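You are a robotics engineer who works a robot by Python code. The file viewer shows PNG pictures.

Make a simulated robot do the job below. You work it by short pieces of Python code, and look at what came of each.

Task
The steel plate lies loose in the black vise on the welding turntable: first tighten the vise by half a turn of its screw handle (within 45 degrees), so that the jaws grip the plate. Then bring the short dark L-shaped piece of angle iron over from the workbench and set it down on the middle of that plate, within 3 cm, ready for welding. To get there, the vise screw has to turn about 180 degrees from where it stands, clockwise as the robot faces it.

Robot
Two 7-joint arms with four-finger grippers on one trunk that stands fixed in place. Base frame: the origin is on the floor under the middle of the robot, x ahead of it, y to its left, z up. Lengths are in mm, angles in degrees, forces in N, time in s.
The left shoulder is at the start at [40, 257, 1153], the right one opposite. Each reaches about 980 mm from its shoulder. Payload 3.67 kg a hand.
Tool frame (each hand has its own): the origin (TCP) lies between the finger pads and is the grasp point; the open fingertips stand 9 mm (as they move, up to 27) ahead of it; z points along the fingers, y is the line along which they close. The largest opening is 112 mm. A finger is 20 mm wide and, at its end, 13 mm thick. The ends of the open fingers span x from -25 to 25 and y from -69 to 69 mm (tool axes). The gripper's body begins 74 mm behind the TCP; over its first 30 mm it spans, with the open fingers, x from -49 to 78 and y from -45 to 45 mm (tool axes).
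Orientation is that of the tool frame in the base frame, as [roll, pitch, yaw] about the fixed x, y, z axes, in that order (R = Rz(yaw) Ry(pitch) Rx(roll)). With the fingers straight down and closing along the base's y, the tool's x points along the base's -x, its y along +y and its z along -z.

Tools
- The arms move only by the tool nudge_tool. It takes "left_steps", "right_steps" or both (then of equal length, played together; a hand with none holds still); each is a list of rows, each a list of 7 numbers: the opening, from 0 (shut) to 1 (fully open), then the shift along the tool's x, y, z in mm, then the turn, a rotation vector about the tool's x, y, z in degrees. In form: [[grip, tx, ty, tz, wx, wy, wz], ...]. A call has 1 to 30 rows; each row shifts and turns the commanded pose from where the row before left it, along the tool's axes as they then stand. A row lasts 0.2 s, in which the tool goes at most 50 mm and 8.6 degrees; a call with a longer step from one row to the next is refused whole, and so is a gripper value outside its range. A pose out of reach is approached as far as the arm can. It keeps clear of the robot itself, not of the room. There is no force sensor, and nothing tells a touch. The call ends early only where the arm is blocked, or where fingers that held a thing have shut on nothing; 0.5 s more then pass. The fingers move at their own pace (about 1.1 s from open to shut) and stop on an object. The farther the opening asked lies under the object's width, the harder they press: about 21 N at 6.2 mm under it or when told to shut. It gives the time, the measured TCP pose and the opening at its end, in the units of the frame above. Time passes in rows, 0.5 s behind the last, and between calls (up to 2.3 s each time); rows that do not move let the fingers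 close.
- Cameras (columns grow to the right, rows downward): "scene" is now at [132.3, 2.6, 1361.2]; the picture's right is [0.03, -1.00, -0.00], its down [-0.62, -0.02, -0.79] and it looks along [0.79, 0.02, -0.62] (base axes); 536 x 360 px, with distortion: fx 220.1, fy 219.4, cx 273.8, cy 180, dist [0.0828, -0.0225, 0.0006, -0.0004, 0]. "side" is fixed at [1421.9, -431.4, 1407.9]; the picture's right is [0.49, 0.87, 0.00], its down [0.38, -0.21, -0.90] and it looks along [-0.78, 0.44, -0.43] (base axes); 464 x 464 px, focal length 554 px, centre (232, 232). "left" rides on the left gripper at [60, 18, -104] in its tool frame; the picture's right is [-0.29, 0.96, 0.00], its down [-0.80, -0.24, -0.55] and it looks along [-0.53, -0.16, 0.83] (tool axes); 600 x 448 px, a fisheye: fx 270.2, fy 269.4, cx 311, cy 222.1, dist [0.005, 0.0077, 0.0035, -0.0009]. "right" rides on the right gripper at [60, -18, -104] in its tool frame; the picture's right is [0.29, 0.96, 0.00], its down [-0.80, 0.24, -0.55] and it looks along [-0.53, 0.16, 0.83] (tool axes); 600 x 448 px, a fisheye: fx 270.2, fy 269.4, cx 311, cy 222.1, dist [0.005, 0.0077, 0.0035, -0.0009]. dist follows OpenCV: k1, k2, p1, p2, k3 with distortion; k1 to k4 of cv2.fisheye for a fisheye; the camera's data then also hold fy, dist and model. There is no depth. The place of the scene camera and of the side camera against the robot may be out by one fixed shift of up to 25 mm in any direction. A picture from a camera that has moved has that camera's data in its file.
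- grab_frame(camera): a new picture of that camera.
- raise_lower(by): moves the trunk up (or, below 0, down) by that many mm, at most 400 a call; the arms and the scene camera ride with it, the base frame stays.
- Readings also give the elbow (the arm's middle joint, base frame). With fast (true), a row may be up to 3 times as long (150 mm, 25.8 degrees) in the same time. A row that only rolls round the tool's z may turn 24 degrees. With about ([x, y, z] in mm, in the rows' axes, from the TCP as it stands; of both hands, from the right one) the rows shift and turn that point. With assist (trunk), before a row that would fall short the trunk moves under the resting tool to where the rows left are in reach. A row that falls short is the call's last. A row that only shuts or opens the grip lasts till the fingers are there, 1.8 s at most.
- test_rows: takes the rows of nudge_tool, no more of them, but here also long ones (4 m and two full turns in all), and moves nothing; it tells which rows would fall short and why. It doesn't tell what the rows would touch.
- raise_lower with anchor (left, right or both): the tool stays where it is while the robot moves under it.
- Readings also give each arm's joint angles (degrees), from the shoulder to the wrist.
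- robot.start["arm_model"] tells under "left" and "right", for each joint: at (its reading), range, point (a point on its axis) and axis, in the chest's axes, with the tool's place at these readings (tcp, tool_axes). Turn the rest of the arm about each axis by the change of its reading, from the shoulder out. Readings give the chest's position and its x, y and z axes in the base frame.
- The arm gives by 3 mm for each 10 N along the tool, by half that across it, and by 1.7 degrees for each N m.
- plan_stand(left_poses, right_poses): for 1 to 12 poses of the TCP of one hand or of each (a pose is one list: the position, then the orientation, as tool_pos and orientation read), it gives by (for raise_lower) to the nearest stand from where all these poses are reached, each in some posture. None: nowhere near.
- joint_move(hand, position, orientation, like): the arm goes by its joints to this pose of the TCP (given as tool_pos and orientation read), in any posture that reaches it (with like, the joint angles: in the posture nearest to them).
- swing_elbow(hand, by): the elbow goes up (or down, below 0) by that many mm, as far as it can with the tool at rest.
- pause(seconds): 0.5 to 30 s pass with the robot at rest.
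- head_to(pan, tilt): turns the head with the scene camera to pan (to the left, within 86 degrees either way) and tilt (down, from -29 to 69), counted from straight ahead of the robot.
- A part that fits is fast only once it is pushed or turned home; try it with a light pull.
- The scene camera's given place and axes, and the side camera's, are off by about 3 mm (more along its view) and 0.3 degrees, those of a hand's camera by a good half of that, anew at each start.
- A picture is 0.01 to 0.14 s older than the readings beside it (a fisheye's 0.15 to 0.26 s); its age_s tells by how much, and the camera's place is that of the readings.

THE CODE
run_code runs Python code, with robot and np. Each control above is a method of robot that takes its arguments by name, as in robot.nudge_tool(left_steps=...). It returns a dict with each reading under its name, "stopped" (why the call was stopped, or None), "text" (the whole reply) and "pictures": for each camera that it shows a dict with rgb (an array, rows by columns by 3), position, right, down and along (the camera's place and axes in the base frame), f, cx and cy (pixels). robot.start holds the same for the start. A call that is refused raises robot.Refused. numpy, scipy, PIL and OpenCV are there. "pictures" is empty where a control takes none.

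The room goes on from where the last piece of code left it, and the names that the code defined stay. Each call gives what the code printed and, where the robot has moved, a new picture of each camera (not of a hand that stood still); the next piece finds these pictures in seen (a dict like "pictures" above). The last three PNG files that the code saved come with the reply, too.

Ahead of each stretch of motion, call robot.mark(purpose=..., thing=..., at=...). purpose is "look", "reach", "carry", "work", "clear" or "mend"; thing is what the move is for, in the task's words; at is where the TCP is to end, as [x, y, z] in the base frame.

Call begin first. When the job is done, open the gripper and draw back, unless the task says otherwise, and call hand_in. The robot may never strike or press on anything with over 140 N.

Request:
begin()

```text
The code runs in /workdir/runs/start0.
t: 0.0
left_tool_pos: [557.7, 180.5, 1225.8]
left_orientation: [-179.9, 0.0, -179.9]
left_gripper_width: 112.0
left_joint angles: [112.3, 37.9, -79.0, 85.4, -73.1, 115.2, -126.9]
left_elbow: [311.5, 446.8, 1268.8]
right_tool_pos: [447.0, -241.4, 1243.2]
right_orientation: [179.9, -0.1, -180.0]
right_gripper_width: 112.0
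right_joint angles: [123.8, 55.0, -84.8, 105.0, -60.6, 115.2, -122.3]
right_elbow: [225.4, -524.3, 1283.7]
trunk travel left (down, up): [-273.0, 241.0]
chest position: [5.8, -1.7, 1151.9]
chest axes: [[1.0, 0.0, -0.0045], [0.0, 1.0, 0.0004], [0.0045, -0.0004, 1.0]]
head pan, tilt: [1.7, 37.8]
at 0 s; pictures: scene, right, left, side
```

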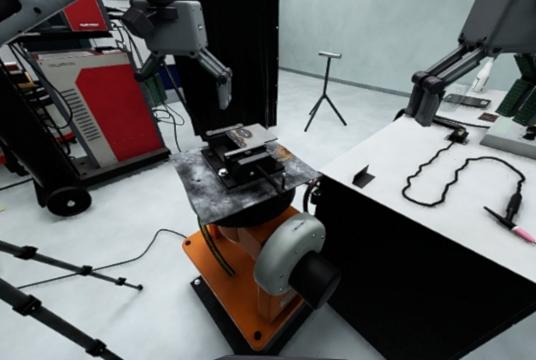

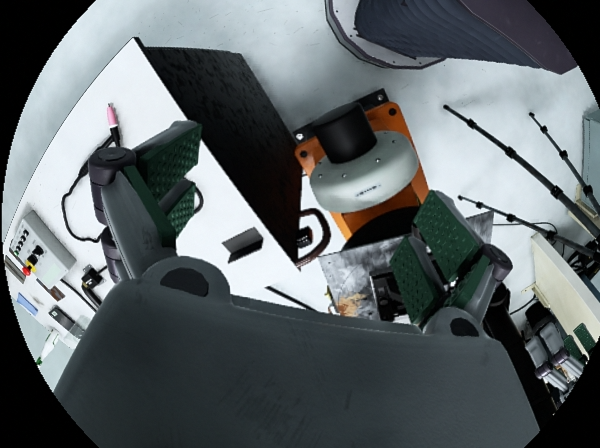

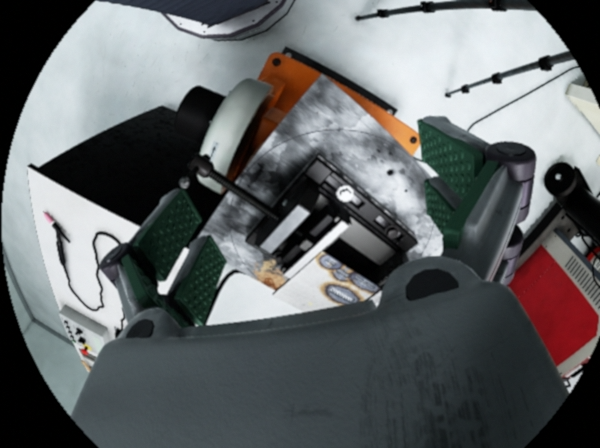

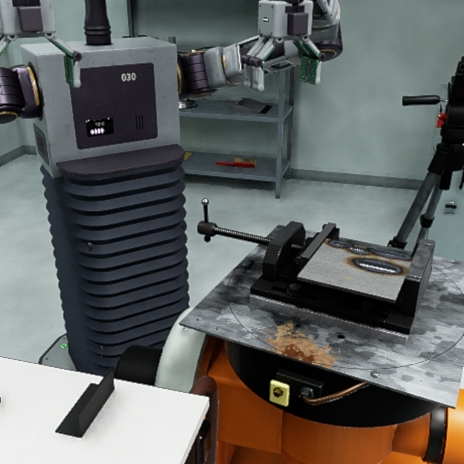

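```python
import cv2, json
from PIL import Image
print(robot.start.keys())
P=robot.start['pictures']
for k,v in P.items():
    print(k,{a:(b if a!='rgb' else b.shape) for a,b in v.items()})
print(json.dumps(robot.start['arm_model'],default=str))
def crop(p,box,s,name):
    im=Image.fromarray(p['rgb'] if isinstance(p,dict) else p).crop(box)
    im=im.resize((im.width*s,im.height*s),Image.BICUBIC); im.save(name)
crop(P['scene'],(180,100,400,240),5,'a.png')
crop(P['side'],(170,180,450,360),4,'b.png')
crop(P['left'],(150,120,430,330),4,'c.png')
```

```text
dict_keys(['stopped', 'text', 't', 'left_tool_pos', 'left_orientation', 'left_gripper_width', 'left_joint angles', 'left_elbow', 'right_tool_pos', 'right_orientation', 'right_gripper_width', 'right_joint angles', 'right_elbow', 'trunk travel left (down, up)', 'chest position', 'chest axes', 'head pan, tilt', 'pictures', 'arm_model'])
scene {'position': array([ 132.3,    2.6, 1361.2]), 'right': array([ 3.000e-02, -9.995e-01, -5.000e-04]), 'down': array([-0.6157, -0.0181, -0.7878]), 'along': array([ 0.7874,  0.0239, -0.616 ]), 'f': 220.1, 'cx': 273.8, 'cy': 180.0, 'fy': 219.4, 'dist': array([ 0.0828, -0.0225,  0.0006, -0.0004,  0.    ]), 'model': 'radial', 'age_s': 0.027, 'rgb': (360, 536, 3)}
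right {'position': array([ 386.5, -260.9, 1348.9]), 'right': array([-0.2873,  0.9578,  0.0033]), 'down': array([0.7986, 0.2377, 0.5529]), 'along': array([ 0.5289,  0.1614, -0.8333]), 'f': 270.2, 'cx': 311.0, 'cy': 222.1, 'fy': 269.4, 'dist': array([ 0.005 ,  0.0077,  0.0035, -0.0009]), 'model': 'fisheye', 'age_s': 0.164, 'rgb': (448, 600, 3)}
left {'position': array([ 498.5,  198.2, 1331.3]), 'right': array([ 2.852e-01,  9.585e-01, -9.000e-04]), 'down': array([ 0.7984, -0.237 ,  0.5536]), 'along': array([ 0.5304, -0.1586, -0.8328]), 'f': 270.2, 'cx': 311.0, 'cy': 222.1, 'fy': 269.4, 'dist': array([ 0.005 ,  0.0077,  0.0035, -0.0009]), 'model': 'fisheye', 'age_s': 0.18, 'rgb': (448, 600, 3)}
side {'position': array([1421.9, -431.4, 1407.9]), 'right': array([0.4936, 0.8697, 0.    ]), 'down': array([ 0.3778, -0.2144, -0.9007]), 'along': array([-0.7833,  0.4446, -0.4344]), 'f': 553.7, 'cx': 232.0, 'cy': 232.0, 'age_s': 0.025, 'rgb': (464, 464, 3)}
{"left": {"at": [112.3, 37.92, -78.96, 85.42, -73.05, 115.24, -126.88], "range": [[-66.0, 170.0], [-23.0, 147.0], [-147.0, 147.0], [2.0, 144.0], [-164.0, 164.0], [-115.0, 115.0], [-172.0, 172.0]], "point": [[34.8, 181.5, 1.0], [34.8, 257.0, 1.0], [111.7, 321.8, 32.9], [306.5, 448.0, 120.5], [397.8, 377.4, 184.3], [544.6, 181.1, 301.4], [545.1, 181.0, 246.4]], "axis": [[0.0, -1.0, 0.0004], [-0.3835, 0.0003, 0.9235], [-0.7286, -0.6146, -0.3023], [0.4851, -0.1513, -0.8613], [-0.5402, 0.7226, -0.4312], [0.7992, 0.6011, 0.0061], [-0.0081, 0.0007, 1.0]], "slides": [false, false, false, false, false, false, false], "tcp": [546.4, 180.9, 80.0], "tool_axes": [[-1.0, -0.0013, -0.0081], [-0.0013, 1.0, -0.0007], [0.0081, -0.0007, -1.0]]}, "right": {"at": [123.79, 55.05, -84.76, 105.05, -60.56, 115.25, -122.27], "range": [[-66.0, 170.0], [-23.0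, 147.0], [-147.0, 147.0], [2.0, 144.0], [-164.0, 164.0], [-115.0, 115.0], [-172.0, 172.0]], "point": [[34.8, -180.7, 1.1], [34.8, -256.1, 1.2], [84.9, -342.5, 35.0], [221.9, -525.7, 131.2], [303.4, -448.8, 200.8], [433.9, -241.3, 317.9], [434.3, -241.2, 262.9]], "axis": [[0.0, -1.0, 0.0004], [0.5599, -0.0003, -0.8285], [0.4747, -0.8195, 0.3211], [-0.6196, -0.052, 0.7832], [0.4804, 0.7639, 0.4308], [-0.8451, 0.5346, -0.0055], [0.0072, 0.0011, -1.0]], "slides": [false, false, false, false, false, false, false], "tcp": [435.5, -241.0, 96.4], "tool_axes": [[-1.0, 0.0008, -0.0072], [0.0008, 1.0, 0.0011], [0.0072, 0.0011, -1.0]]}}
at 0 s; pictures: a.png, b.png, c.png
```

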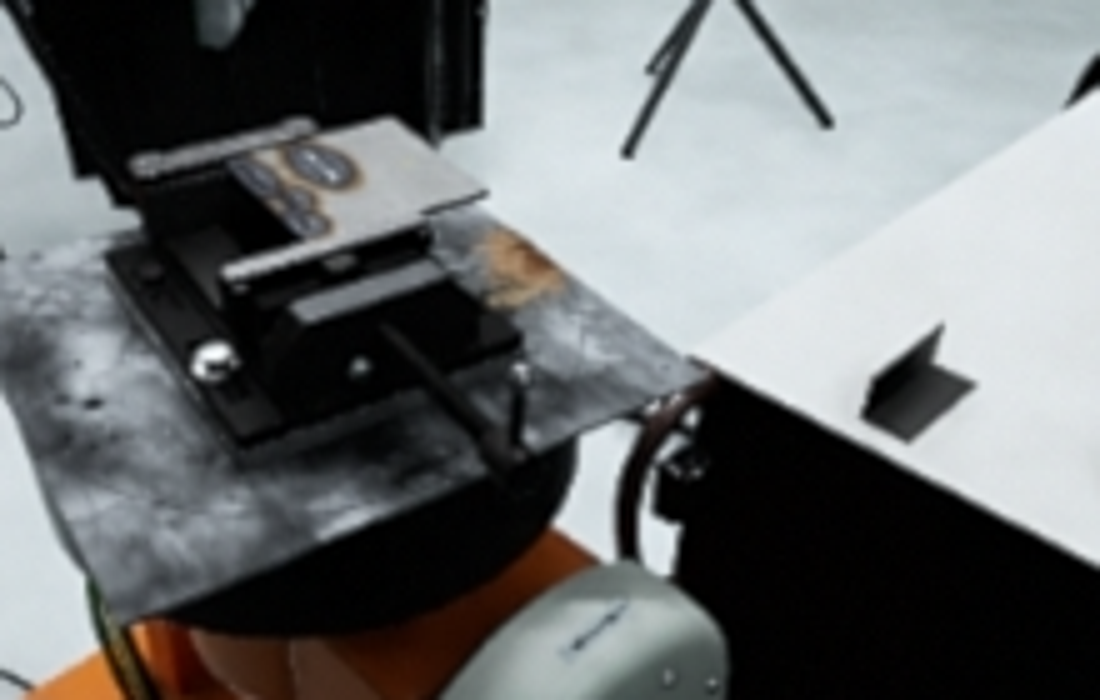

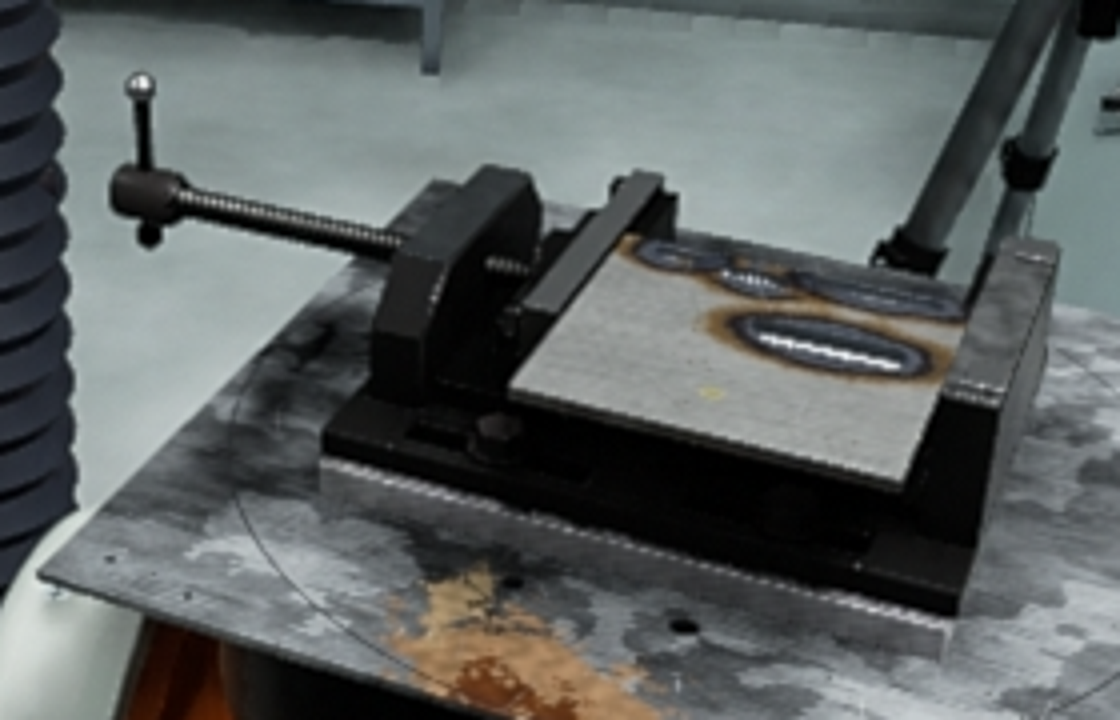

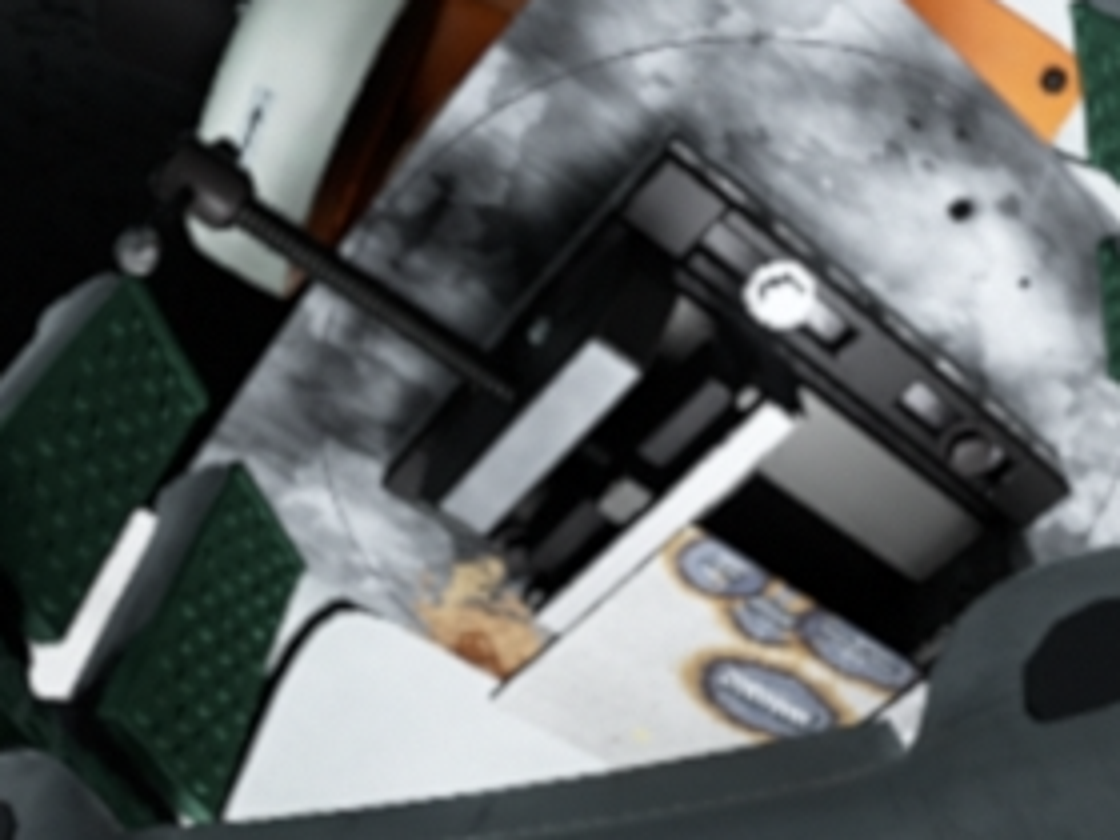

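```python
from scipy.spatial.transform import Rotation as Rot
from scipy.optimize import least_squares
def K(p): return np.array([[p['f'],0,p['cx']],[0,p.get('fy',p['f']),p['cy']],[0,0,1.]])
def Rc(p):
    M=np.array([p['right'],p['down'],p['along']],float); u,s,v=np.linalg.svd(M); return u@v
def ray(p,uv):
    a=np.array([[uv]],float); m=p.get('model')
    if m=='fisheye': n=cv2.fisheye.undistortPoints(a,K(p),np.array(p['dist'],float))[0,0]
    elif m=='radial': n=cv2.undistortPoints(a,K(p),np.array(p['dist'],float))[0,0]
    else: n=cv2.undistortPoints(a,K(p),None)[0,0]
    d=Rc(p).T@np.array([n[0],n[1],1]); return np.array(p['position'],float),d/np.linalg.norm(d)
def proj(p,X):
    X=np.atleast_2d(np.array(X,float)); c=(X-p['position'])@Rc(p).T; m=p.get('model'); z=np.zeros(3)
    if m=='fisheye': o=cv2.fisheye.projectPoints(c[None],z,z,K(p),np.array(p['dist'],float))[0][0]
    else: o=cv2.projectPoints(c,z,z,K(p),np.array(p['dist'],float) if m=='radial' else None)[0][:,0]
    return o
def tri(obs,v=True):
    A=np.zeros((3,3));b=np.zeros(3)
    for p,uv in obs:
        o,d=ray(p,uv); M=np.eye(3)-np.outer(d,d); A+=M;b+=M@o
    X=np.linalg.solve(A,b)
    if v: print(X.round(1),[ (proj(p,X)[0]-uv).round(1) for p,uv in obs])
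    return X
def onz(p,uv,z):
    o,d=ray(p,uv); return o+d*(z-o[2])/d[2]
def uc(box,s): return lambda x,y:(box[0]+(x+.5)/s-.5,box[1]+(y+.5)/s-.5)
a=uc((180,100),5);b=uc((170,180),4);c=uc((150,120),4)
S,D,L,Rr=P['scene'],P['side'],P['left'],P['right']
pts={'ball':[(S,a(520,372)),(D,b(140,86)),(L,c(136,250))],
'hub':[(S,a(505,455)),(D,b(146,193)),(L,c(203,182))],
'lowball':[(D,b(150,237)),(L,c(226,152))],
'screw_in':[(S,a(385,328)),(L,c(510,392))],
'plate_nr':[(S,a(489,192)),(D,b(510,386)),(L,c(494,697))],
'plate_nl':[(S,a(303,241)),(D,b(625,235)),(L,c(692,527))],
'plate_fr':[(S,a(392,116)),(D,b(903,483))],
'plate_fl':[(S,a(224,160)),(L,c(921,675))],
'table_nr':[(S,a(712,372)),(D,b(38,574))],
'bolt':[(S,a(213,360)),(L,c(780,293))],
'weld':[(S,a(320,165)),(D,b(828,348)),(L,c(765,698))],
}
for k,o in pts.items():
    print(k,end=' ');tri(o)
    if len(o)==3:
        print('    SL',end=' ');tri([o[0],o[2]]);print('    SD',end=' ');tri(o[:2]); print('    DL',end=' ');tri(o[1:])
crop(S,(335,150,395,200),14,'a.png')
crop(D,(30,350,150,450),8,'b.png')
crop(Rr,(205,210,285,280),12,'c.png')
```

```text
ball [ 586.1  -10.4 1021.5] [array([0.6, 1.5]), array([ 1.9, -0.9]), array([-1.1,  1.7])]
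    SL [ 584.4   -7.1 1025.6] [array([-0.6,  0.6]), array([-1. ,  1.3])]
    SD [ 588.7  -12.  1022.4] [array([1.2, 0.6]), array([ 1.8, -0.8])]
    DL [ 584.3  -11.4 1018.4] [array([1. , 0.4]), array([-1.4, -0.1])]
hub [584.6  -5.4 966. ] [array([1.2, 1.5]), array([ 3., -1.]), array([-1.2,  1.2])]
    SL [583.1  -1.  971.4] [array([-0.4,  0.3]), array([-0.5,  0.7])]
    SD [586.   -6.9 967. ] [array([1.8, 0.9]), array([ 2.6, -1.1])]
    DL [582.9  -7.5 962.5] [array([1.6, 0.5]), array([-2. , -0.2])]
lowball [580.4  -5.1 938. ] [array([1.4, 0.4]), array([-1.7, -0.2])]
screw_in [708.6  76.6 966.8] [array([-0.6,  0.5]), array([-1. ,  1.2])]
plate_nr [850.6  11.6 990.6] [array([-0.1,  0.3]), array([ 4.1, -0.5]), array([-3.1, -0.4])]
    SL [860.4  12.5 985.3] [array([-0.3,  0.4]), array([-0.4,  0.7])]
    SD [848.2   8.9 991.2] [array([0.7, 0.5]), array([ 1.7, -1.1])]
    DL [849.9  11.9 989.8] [array([ 4. , -0.3]), array([-3. , -0.9])]
plate_nl [770.6 131.  992.5] [array([0.7, 0.7]), array([ 4.8, -2. ]), array([-3.3, -1.3])]
    SL [776.  134.8 991.5] [array([-0.1,  0.1]), array([-0.2,  0.3])]
    SD [767.7 128.6 992.3] [array([1.3, 1.2]), array([ 2.6, -2.2])]
    DL [770.8 129.7 990.9] [array([ 4.2, -0.9]), array([-4.1, -1.6])]
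plate_fr [970.3  88.3 992.9] [array([0.8, 0.8]), array([ 2.4, -2. ])]
plate_fl [904.7 215.  986.3] [array([-0.3,  0.2]), array([-0.4,  0.5])]
table_nr [ 756.4 -147.6  903.1] [array([0.3, 0.1]), array([ 0.7, -0.1])]
bolt [710.7 190.6 938.2] [array([-0.7,  0.4]), array([-1.1,  1.1])]
weld [885.2 136.9 991.7] [array([0.3, 0.6]), array([ 4., -2.]), array([-2.5, -0.8])]
    SL [892.2 139.7 989.7] [array([-0.2,  0.2]), array([-0.3,  0.5])]
    SD [883.6 134.4 991.4] [array([0.9, 0.9]), array([ 2.1, -1.9])]
    DL [884.8 136.6 990.3] [array([ 3.6, -1.3]), array([-2.7, -1.4])]
at 0 s; pictures: a.png, b.png, c.png
```

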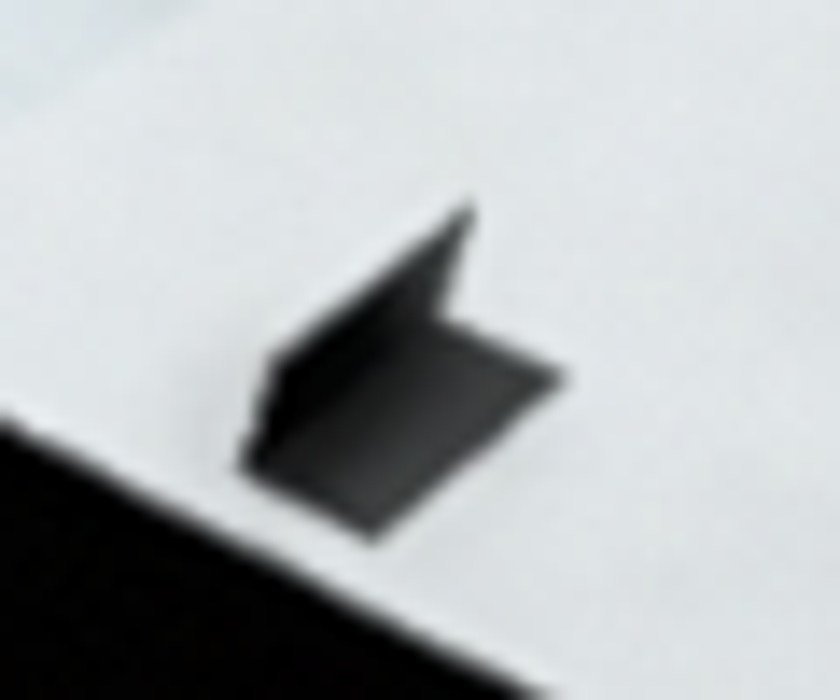

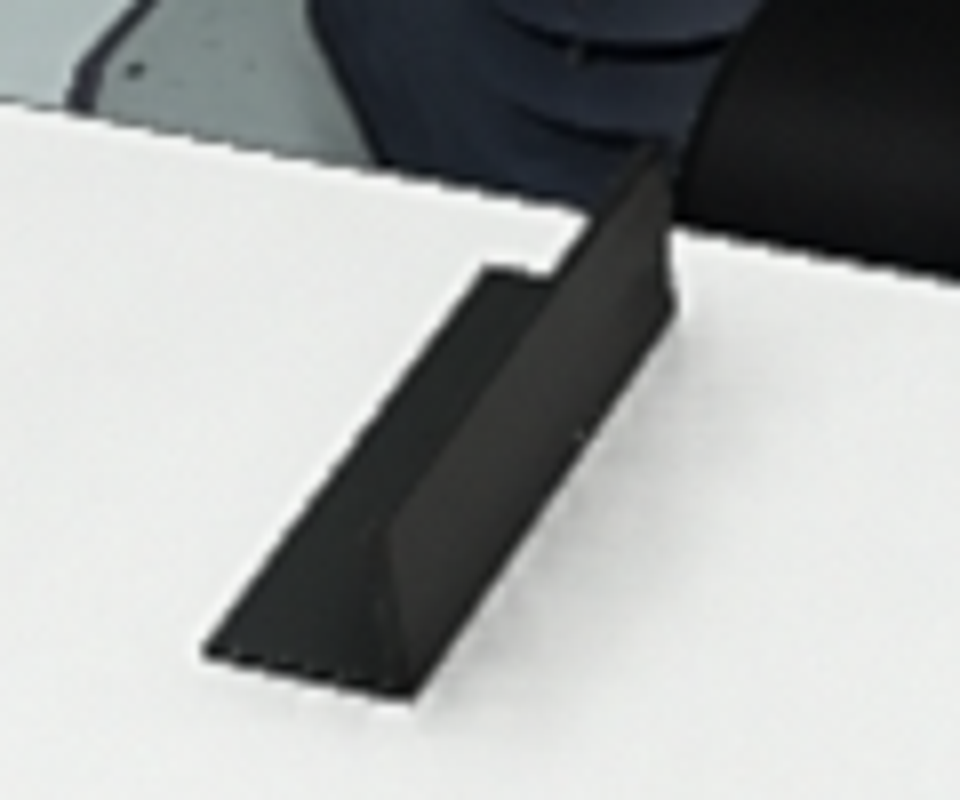

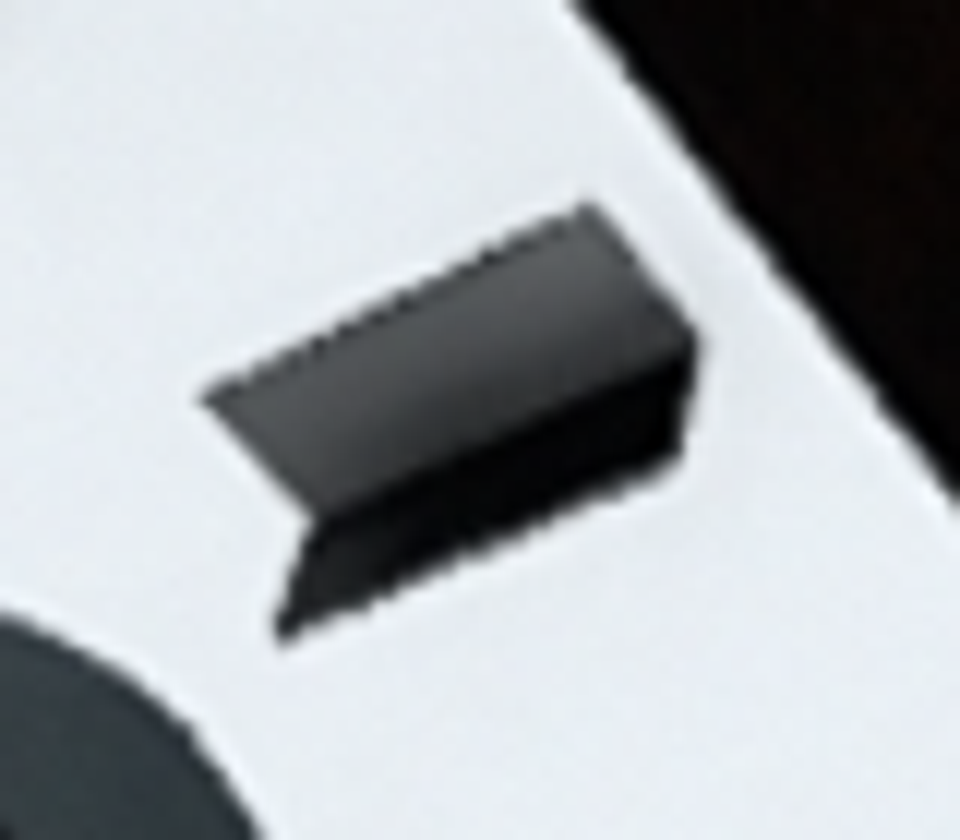

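```python
a2=uc((335,150),14);b2=uc((30,350),8);c2=uc((205,210),12)
pts.update({
'A_top_far':[(S,a2(472,200)),(D,b2(381,527)),(Rr,c2(278,645))],
'A_top_near':[(S,a2(272,355)),(D,b2(655,145)),(Rr,c2(680,464))],
'A_heel_near':[(S,a2(236,468)),(D,b2(678,312)),(Rr,c2(701,340))],
'A_toe_near':[(S,a2(373,546)),(D,b2(485,266)),(Rr,c2(590,199))],
'A_toe_far':[(S,a2(570,376)),(D,b2(200,656)),(Rr,c2(196,398))],
})
for k,o in pts.items():
    if k[0]=='A': print(k,end=' ');tri(o)
crop(Rr,(280,190,510,340),5,'a.png')
crop(D,(0,0,350,110),3,'b.png')
crop(L,(170,30,470,300),4,'c.png')
```

```text
A_top_far [ 852.4 -334.2  884.2] [array([-0.7,  0.2]), array([ 3. , -1.4]), array([-2.4, -0.6])]
A_top_near [ 781.1 -263.9  883. ] [array([-0.6,  0.2]), array([ 3.1, -1.6]), array([-2.8, -0.9])]
A_heel_near [ 782.  -264.1  844.4] [array([-0.4,  0.3]), array([ 2.7, -1.4]), array([-2.2, -0.5])]
A_toe_near [ 753.2 -291.4  844.5] [array([-0.3, -0.2]), array([ 3., -1.]), array([-2.1, -1.1])]
A_toe_far [ 825.8 -362.5  845.9] [array([-0.5, -0.1]), array([ 2.5, -0.8]), array([-1.8, -0.8])]
at 0 s; pictures: a.png, b.png, c.png
```

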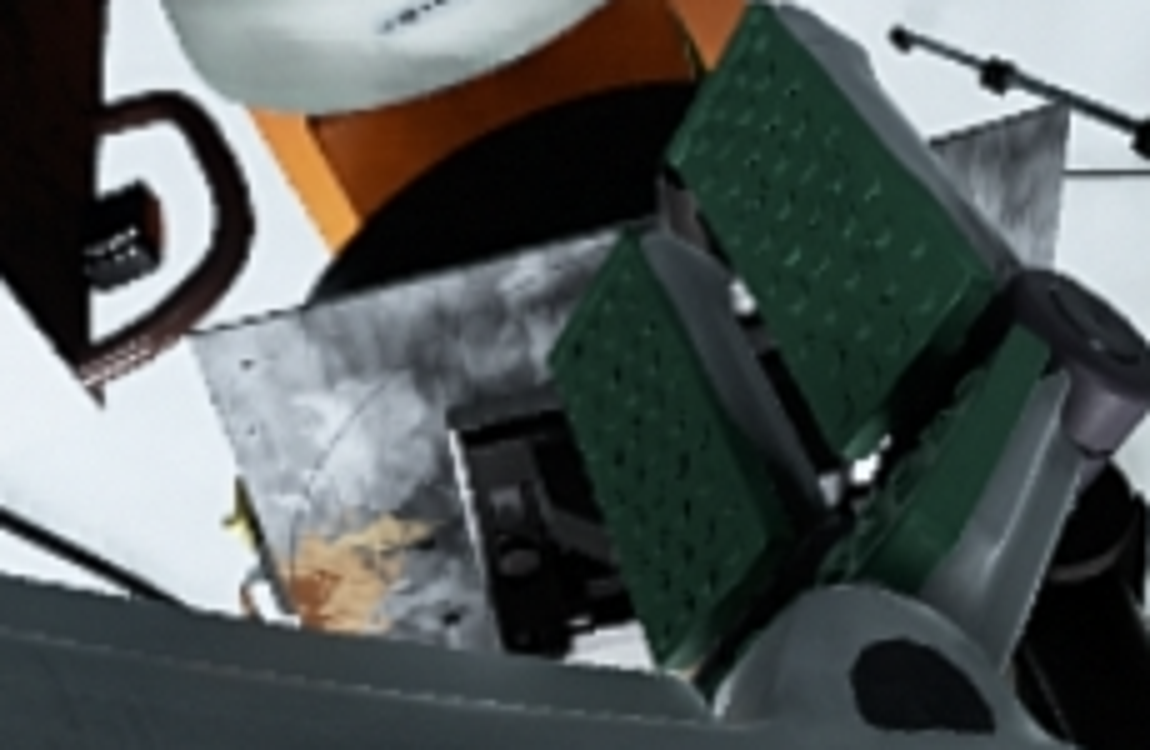

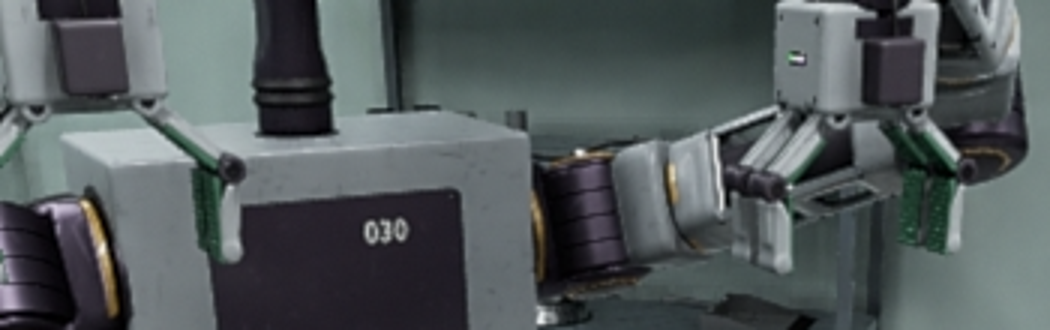

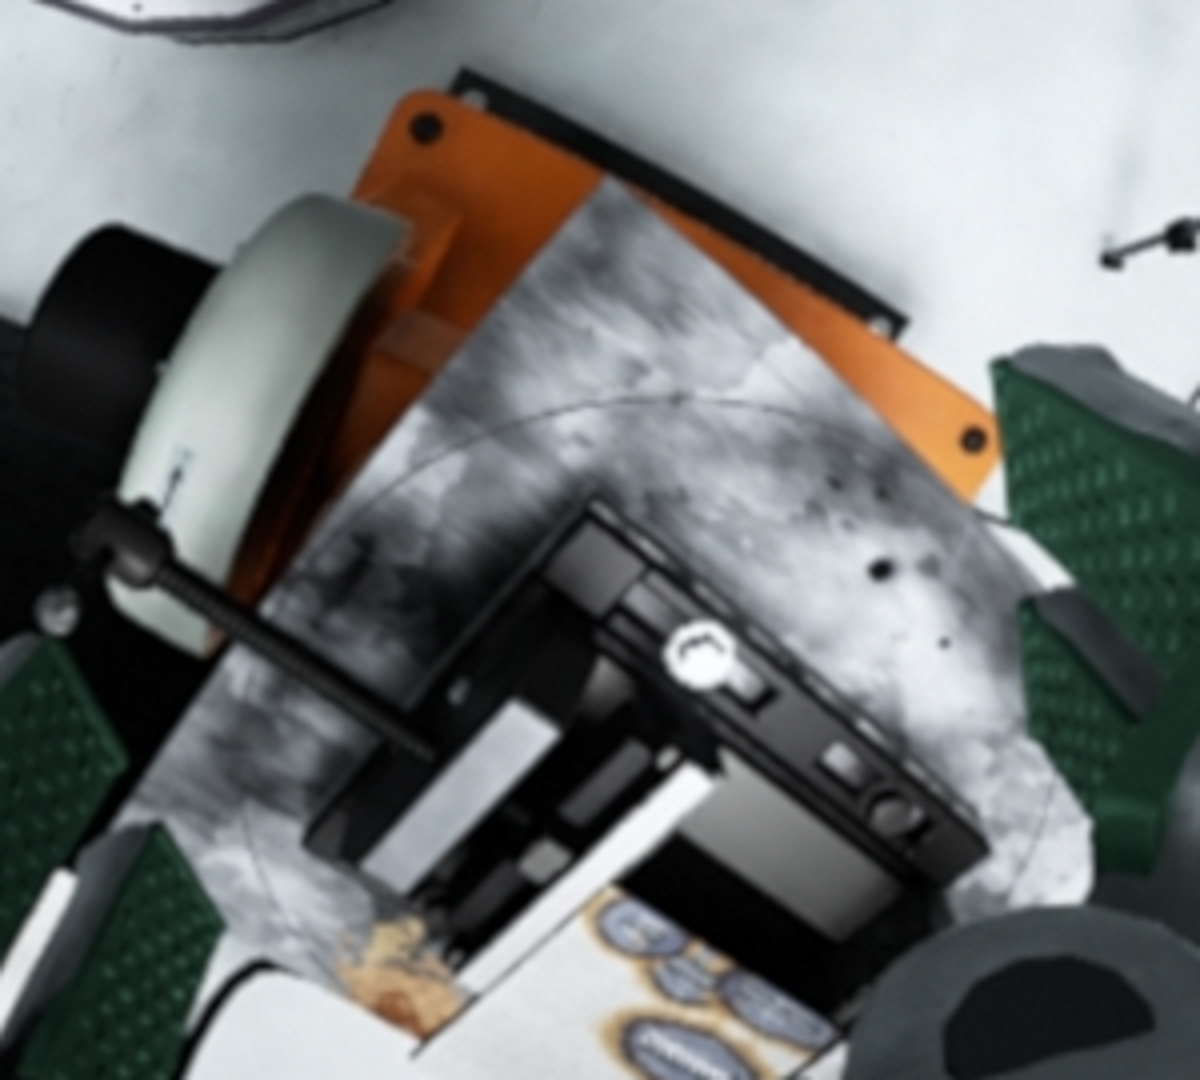

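```python
a3=uc((280,190),5);c3=uc((170,30),4)
pts['table_nr'].append((Rr,a3(189,334)))
pts['table_nl']=[(S,a(113,628)),(Rr,a3(1070,102)),(L,c3(608,174))]
pts['ball'].append((Rr,a3(743,299)))
pts['hole']=[(S,a(93,403)),(L,c(961,209))]
cams={'S':S,'D':D,'L':L,'R':Rr}
nm={id(v):k for k,v in cams.items()}
def adj(p,dt,dr):
    q=dict(p);q['position']=np.array(p['position'])+dt
    M=Rc(p)@Rot.from_rotvec(np.radians(dr)).as_matrix().T
    q['right'],q['down'],q['along']=M;return q
names=list(pts)
X0=np.array([tri(pts[k],False) for k in names])
def mk(x,shared):
    C={}
    for i,k in enumerate('SDLR'):
        sh=x[24:27] if k=='S' else ((x[24:27] if shared else x[27:30]) if k=='D' else 0)
        C[k]=adj(cams[k],x[6*i:6*i+3]+sh,x[6*i+3:6*i+6])
    return C
def res(x,shared):
    C=mk(x,shared);r=[]
    for i,k in enumerate('SDLR'):
        s=1 if k in 'SD' else .55
        r+=list(x[6*i:6*i+3]/(2.5*s))+list(x[6*i+3:6*i+6]/(.25*s))
    r+=list(x[24:30]/12)
    X=x[30:].reshape(-1,3)
    for n,Xi in zip(names,X):
        for p,uv in pts[n]: r+=list((proj(C[nm[id(p)]],Xi)[0]-uv)/.5)
    return np.array(r)
for shared in (False,True):
    s=least_squares(res,np.r_[np.zeros(30),X0.ravel()],args=(shared,))
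    print(shared,s.cost,s.x[:30].round(2).reshape(-1,6))
    XX=dict(zip(names,s.x[30:].reshape(-1,3)))
    for k,v in XX.items(): print(k,v.round(1))
C=mk(s.x,True); xs=s.x.copy()
```

```text
False 17.19403527513447 [[ 0.04  0.23  0.05  0.06 -0.05 -0.01]
 [ 0.15  0.29  0.37  0.04  0.28 -0.2 ]
 [ 0.54 -0.25  0.12 -0.03 -0.01  0.02]
 [-0.59  0.09 -0.24 -0.01 -0.04  0.08]
 [ 0.87  5.37  1.08  3.35  6.75  8.47]]
ball [ 582.9   -1.5 1031.3]
hub [581.9   2.2 975.7]
lowball [579.7   3.8 951.1]
screw_in [703.8  80.6 973.7]
plate_nr [845.9  19.5 997.9]
plate_nl [ 768.4  136.4 1000.1]
plate_fr [969.9  97.2 999. ]
plate_fl [892.3 215.3 996.3]
table_nr [ 748.6 -135.8  908.3]
bolt [705.9 192.5 945.7]
weld [883.3 142.6 998. ]
A_top_far [ 847.2 -327.5  889.5]
A_top_near [ 776.4 -257.3  888.9]
A_heel_near [ 777.4 -257.4  850.5]
A_toe_near [ 748.6 -284.8  851.7]
A_toe_far [ 820.9 -355.6  852.2]
table_nl [517.6 208.7 906.6]
hole [707.6 278.3 907.2]
True 18.09688778554539 [[-0.23 -0.18 -1.65  0.05  0.09 -0.02]
 [ 0.34  0.45  1.83  0.13  0.43 -0.24]
 [ 0.54 -0.39  0.1  -0.03  0.    0.02]
 [-0.58  0.31 -0.15  0.02 -0.03  0.08]
 [ 2.54  6.14  4.22  0.   -0.    0.  ]]
ball [ 582.7   -1.4 1031.9]
hub [581.7   2.4 976.4]
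lowball [579.5   4.  951.9]
screw_in [703.3  80.6 974.4]
plate_nr [845.5  19.4 998.1]
plate_nl [ 768.   136.3 1000.5]
plate_fr [969.2  97.  998.8]
plate_fl [892.1 215.1 996.4]
table_nr [ 748.2 -135.5  908.8]
bolt [705.4 192.3 946.4]
weld [882.9 142.4 998.2]
A_top_far [ 846.9 -327.   889.8]
A_top_near [ 776.  -256.9  889.4]
A_heel_near [ 777. -257.  851.]
A_toe_near [ 748.2 -284.3  852.2]
A_toe_far [ 820.4 -355.   852.6]
table_nl [517.4 208.4 907.5]
hole [707.2 277.9 907.8]
at 0 s; pictures: none, as the robot has not moved
```

```python
tri([(C['S'],a(597,630)),(C['L'],c(250,125)),(C['R'],(368,191))])
print(onz(C['S'],a(690,355),850),onz(C['S'],(535,283),850))
AM=robot.start['arm_model']
def FK(hand,q,st,full=False):
    m=AM[hand];R=np.eye(3);t=np.zeros(3);P_=[]
    for i in range(7):
        p=np.array(m['point'][i]);ax=np.array(m['axis'][i]);ax=ax/np.linalg.norm(ax)
        P_.append(R@p+t)
        Ri=Rot.from_rotvec(ax*np.radians(q[i]-m['at'][i])).as_matrix()
        t=t+R@(p-Ri@p);R=R@Ri
    Cx=np.array(st['chest axes']).T;cp=np.array(st['chest position'])
    pos=Cx@(R@np.array(m['tcp'])+t)+cp;Rt=Cx@R@np.array(m['tool_axes']).T
    return (pos,Rt,[Cx@p+cp for p in P_]) if full else (pos,Rt)
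st=robot.start
print(FK('right',st['right_joint angles'],st))
def pose(st,h='right'): return np.array(st[h+'_tool_pos'],float),Rot.from_euler('xyz',st[h+'_orientation'],degrees=True).as_matrix()
def toolR(yaw,pitch,roll):
    # z along yaw, pitched down; roll 0: tool x (camera side) down
    y,p=np.radians([yaw,pitch]);z=np.array([np.cos(y)*np.cos(p),np.sin(y)*np.cos(p),-np.sin(p)])
    yy=np.array([-np.sin(y),np.cos(y),0]);x=np.cross(yy,z)
    return np.c_[x,yy,z]@Rot.from_euler('z',roll,degrees=True).as_matrix()
def IK(hand,p,R,q0,st):
    rg=np.array(AM[hand]['range']);q0=np.clip(q0,rg[:,0]+.01,rg[:,1]-.01)
    def f(q):
        pp,RR=FK(hand,q,st);return np.r_[pp-p,200*Rot.from_matrix(RR@R.T).as_rotvec(),.02*(q-q0)]
    s=least_squares(f,q0,bounds=(rg[:,0],rg[:,1]));return s.x,np.linalg.norm(s.fun[:6])
def rows_from(p0,R0,path):
    rows=[]
    for g,p,R in path:
        rows.append([float(g)]+list(map(float,R0.T@(p-p0)))+list(map(float,Rot.from_matrix(R0.T@R).as_rotvec(degrees=True))));p0,R0=p,R
    return rows
def slerp(R0,R1,s): return R0@Rot.from_rotvec(s*Rot.from_matrix(R0.T@R1).as_rotvec()).as_matrix()
hub=np.array([581.7,2.4,976.]);ax=np.array([np.cos(np.radians(33)),np.sin(np.radians(33)),0])
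p0,R0=pose(st)
for roll in (4,184):
    R1=toolR(33,0,roll);p1=hub-70*ax
    path=[(1,p0+(p1-p0)*s,slerp(R0,R1,s)) for s in np.linspace(0,1,11)[1:]]+[(1,hub-10*ax,R1)]+[(1,hub-10*ax,toolR(33,0,roll+r)) for r in range(20,201,20)]
    q=np.array(st['right_joint angles'])
    for g,p,R in path:
        q,e=IK('right',p,R,q,st);print(q.round(),round(e,1),FK('right',q,st,True)[2][3].round())
    print(robot.test_rows(right_steps=rows_from(p0,R0,path))['text'])
```

```text
[606.5 -55.1 806.3] [array([-0.9,  0.3]), array([-0.8,  2.9]), array([ 0.7, -1.9])]
[ 855.04020154 -144.03987622  850.        ] [ 427.90387713 -573.51985403  850.        ]
(array([ 442.17856678, -242.49918952, 1246.21608636]), array([[-1.00003077e+00,  7.61759430e-04,  3.25771185e-03],
       [ 7.60909368e-04,  9.99999409e-01,  1.61853396e-03],
       [-3.25736587e-03,  1.61524448e-03, -1.00003011e+00]]))
[ 122.   58.  -84.  112.  -67.  105. -123.] 0.0 [ 222. -538. 1268.]
[ 120.   61.  -84.  120.  -73.   96. -123.] 0.0 [ 213. -549. 1254.]
[ 117.   64.  -85.  127.  -81.   86. -121.] 0.0 [ 204. -559. 1239.]
[ 114.   66.  -87.  133.  -92.   76. -119.] 0.0 [ 196. -567. 1224.]
[ 110.   68.  -89.  139. -105.   67. -114.] 0.0 [ 193. -572. 1208.]
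[ 104.   69.  -93.  143. -124.   59. -108.] 0.0 [ 195. -573. 1190.]
[  96.   67.  -95.  144. -145.   53. -100.] 4.2 [ 206. -569. 1168.]
[  26.   51.  -39.  144. -164.   57. -127.] 0.4 [ 168. -519.  953.]
[  -4.   16.  -20.  140. -164.   48. -172.] 3.5 [  48. -346.  811.]
[  -5.   22.  -24.  133. -164.   28. -172.] 7.4 [  40. -376.  820.]
[   4.   17.  -28.  124. -164.   28. -172.] 9.5 [  96. -347.  816.]
[  -0.    8.  -24.  124. -163.   31. -164.] 0.0 [  68. -292.  802.]
[  -3.    1.  -21.  124. -157.   33. -155.] 0.0 [  51. -253.  800.]
[  -6.   -6.  -18.  124. -153.   36. -146.] 0.0 [  36. -210.  803.]
[  -8.  -14.  -15.  124. -150.   39. -137.] 0.0 [  24. -166.  812.]
[ -10.  -22.  -12.  124. -147.   43. -126.] 0.0 [  15. -121.  829.]
[ -10.  -23.  -12.  124. -147.   44. -108.] 0.0 [  14. -114.  831.]
[ -10.  -23.  -12.  124. -147.   44.  -88.] 0.0 [  14. -114.  831.]
[ -10.  -23.  -12.  124. -147.   44.  -68.] 0.0 [  14. -114.  831.]
[ -10.  -23.  -12.  124. -147.   44.  -48.] 0.0 [  14. -114.  831.]
[ -10.  -23.  -12.  124. -147.   44.  -28.] 0.0 [  14. -114.  831.]
right hand would fall short: row 7, 8, 9, 10, 11, 12 (row 7: joint 4 at its end (1 is at the shoulder); short by 24.0 mm and 7.0 degrees; another posture of the arm reaches the last pose; with assist the robot looks for a place from which the rows are in reach)
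[ 120.   58.  -86.  105.  -56.  106. -112.] 0.0 [ 226. -537. 1263.]
[ 116.   62.  -87.  108.  -52.   95. -103.] 0.0 [ 215. -552. 1241.]
[112.  66. -88. 112. -50.  82. -95.] 0.0 [ 199. -566. 1219.]
[108.  71. -90. 117. -49.  67. -88.] 0.0 [ 179. -579. 1198.]
[104.  75. -92. 122. -49.  51. -81.] 0.0 [ 160. -589. 1181.]
[100.  77. -96. 128. -51.  33. -74.] 0.0 [ 148. -594. 1167.]
[  99.   77. -104.  132.  -60.   14.  -60.] 0.0 [ 149. -593. 1161.]
[ 109.   71. -125.  135.  -40.  -11.  -72.] 0.0 [ 179. -581. 1181.]
[  98.   63. -122.  136.  -40.  -34.  -66.] 0.0 [ 224. -559. 1162.]
[  88.   53. -118.  133.  -38.  -55.  -61.] 0.0 [ 274. -522. 1128.]
[  88.   45. -115.  124.  -34.  -53.  -59.] 0.0 [ 309. -486. 1128.]
[  83.   47. -110.  124.  -34.  -51.  -43.] 0.0 [ 301. -492. 1108.]
[  78.   48. -105.  124.  -34.  -49.  -26.] 0.0 [ 293. -496. 1089.]
[  72.   48. -100.  124.  -34.  -47.  -10.] 0.0 [ 284. -499. 1070.]
[ 67.  49. -94. 124. -34. -45.   7.] 0.0 [ 275. -501. 1051.]
[ 62.  49. -89. 124. -33. -44.  23.] 0.0 [ 266. -501. 1033.]
[ 56.  49. -83. 124. -32. -42.  39.] 0.0 [ 256. -500. 1013.]
[ 50.  48. -77. 124. -31. -40.  54.] 0.0 [ 245. -498.  994.]
[ 45.  47. -71. 124. -30. -38.  69.] 0.0 [ 232. -493.  973.]
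[ 38.  45. -65. 124. -28. -36.  83.] 0.0 [ 218. -486.  950.]
[ 32.  43. -58. 124. -25. -34.  96.] 0.0 [ 202. -476.  927.]
every row is in reach
at 0 s; pictures: scene, side
```

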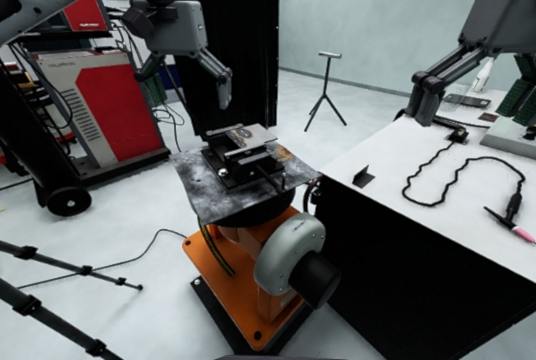

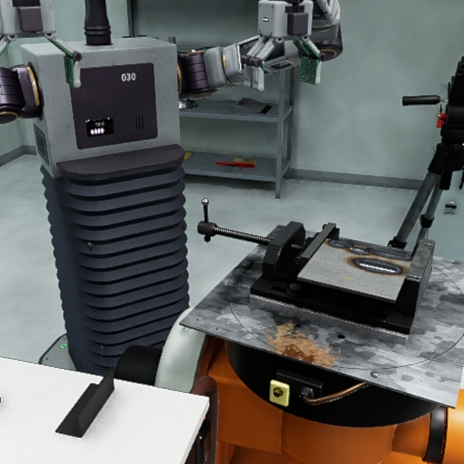

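```python
def sample(fn,vmax=42,wmax=8.0,ease=True):
    ss=np.linspace(0,1,401);Q=[fn(s) for s in ss]
    cst=np.r_[0,np.cumsum([max(np.linalg.norm(B[1]-A[1])/vmax,np.degrees(Rot.from_matrix(A[2].T@B[2]).magnitude())/wmax,1e-9) for A,B in zip(Q,Q[1:])])]
    T=cst[-1]
    if ease:
        n=max(int(np.ceil(T-2.3)),0);w=np.array([.4,.75]+[1]*n+[.75,.4])
    else: w=np.ones(int(np.ceil(T)))
    return [fn(s) for s in np.interp(np.cumsum(w)/w.sum()*T,cst,ss)]
def show(r):
    print(r['stopped'],{k:r[k] for k in r if k.startswith('right') or k in('t','chest position','left_tool_pos')})
p0,R0=pose(st);R1=toolR(33,0,184);p1=hub-75*ax
pc=p1-40*ax+np.array([0,0,40])
fn=lambda s:(1-.45*s,(1-s)**2*p0+2*s*(1-s)*(0.5*pc+0.25*(p0+p1))+s*s*p1,slerp(R0,R1,s))
path=sample(fn);rows=rows_from(p0,R0,path);print(len(rows))
t=robot.test_rows(right_steps=rows)['text'];print(t)
if 'every row' in t:
    robot.mark(purpose='reach',thing='vise screw handle',at=list(map(float,hub-8*ax)))
    st=robot.nudge_tool(right_steps=rows);show(st);print(p1)
```

```text
22
every row is in reach
None {'t': 6.0, 'left_tool_pos': [557.7, 180.8, 1225.9], 'right_tool_pos': [517.7, -38.4, 977.2], 'right_orientation': [-88.4, -86.0, -58.7], 'right_gripper_width': 60.9, 'right_joint angles': [88.6, 54.3, -119.2, 135.2, -38.4, -55.2, -61.0], 'right_elbow': [270.1, -527.2, 1133.5], "right joints allow a turn about the tool's z of": [360.0, -130.0], 'chest position': [4.1, -0.4, 1150.3]}
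[518.7997074  -38.44792763 976.        ]
at 6 s; pictures: scene, right, side
```

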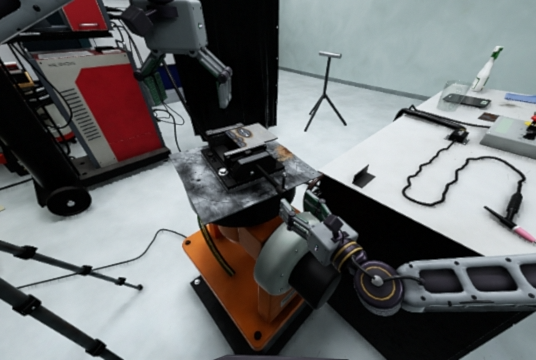

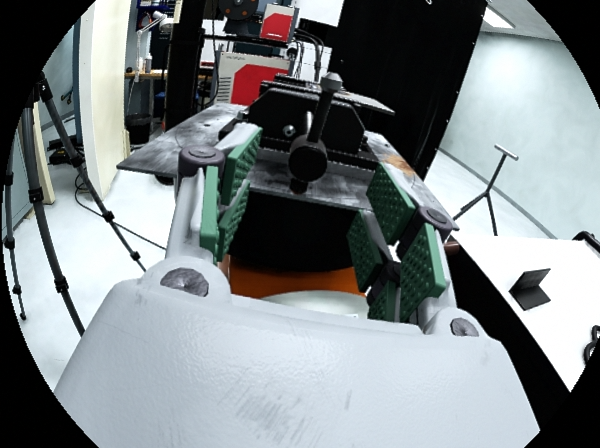

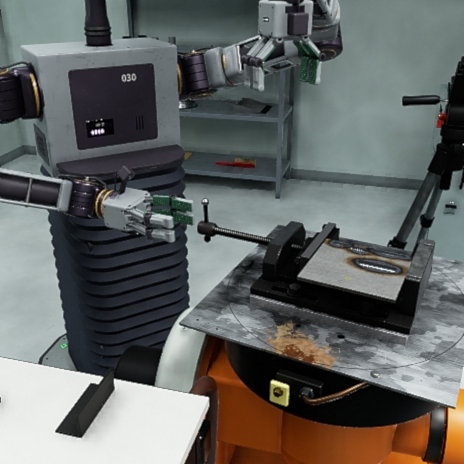

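```python
V1=dict(seen)
def ov(p,box,s,name,X=None,gamma=1.,lines=None):
    im=(255*(p['rgb']/255.)**gamma).astype(np.uint8)
    im=Image.fromarray(im).crop(box);im=np.array(im.resize((im.width*s,im.height*s),Image.BICUBIC))
    if X is not None:
        for u in proj(p,X):
            v=(u-box[:2]+.5)*s-.5;cv2.circle(im,(int(round(v[0])),int(round(v[1]))),2,(255,0,0),-1)
    Image.fromarray(im).save(name)
def circ(c,ax,r,n=24):
    u=np.cross(ax,[0,0,1.]);u/=np.linalg.norm(u);v=np.cross(u,ax)
    return np.array([c+r*(np.cos(t)*u+np.sin(t)*v) for t in np.linspace(0,2*np.pi,n,endpoint=False)])
M=np.r_[circ(hub-12*ax,ax,12),circ(hub+12*ax,ax,12),[XX['ball'],XX['lowball'],XX['screw_in'],XX['plate_nr']]]
ov(V1['right'],(250,60,400,210),7,'a.png',M,.5)
ov(V1['side'],(140,180,290,260),8,'b.png',None,.6)
ov(V1['right'],(440,200,570,320),8,'c.png',[XX[k] for k in XX if k[0]=='A' or k=='table_nr'],.7)
print({k:v for k,v in V1['right'].items() if k!='rgb'})
```

```text
{'position': array([ 421.5,  -84. , 1038.7]), 'right': array([ 0.53  , -0.8187,  0.2209]), 'down': array([-0.3628, -0.4544, -0.8136]), 'along': array([ 0.7664,  0.3511, -0.5379]), 'f': 270.2, 'cx': 311.0, 'cy': 222.1, 'fy': 269.4, 'dist': array([ 0.005 ,  0.0077,  0.0035, -0.0009]), 'model': 'fisheye', 'age_s': 0.168}
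at 6 s; pictures: a.png, b.png, c.png
```

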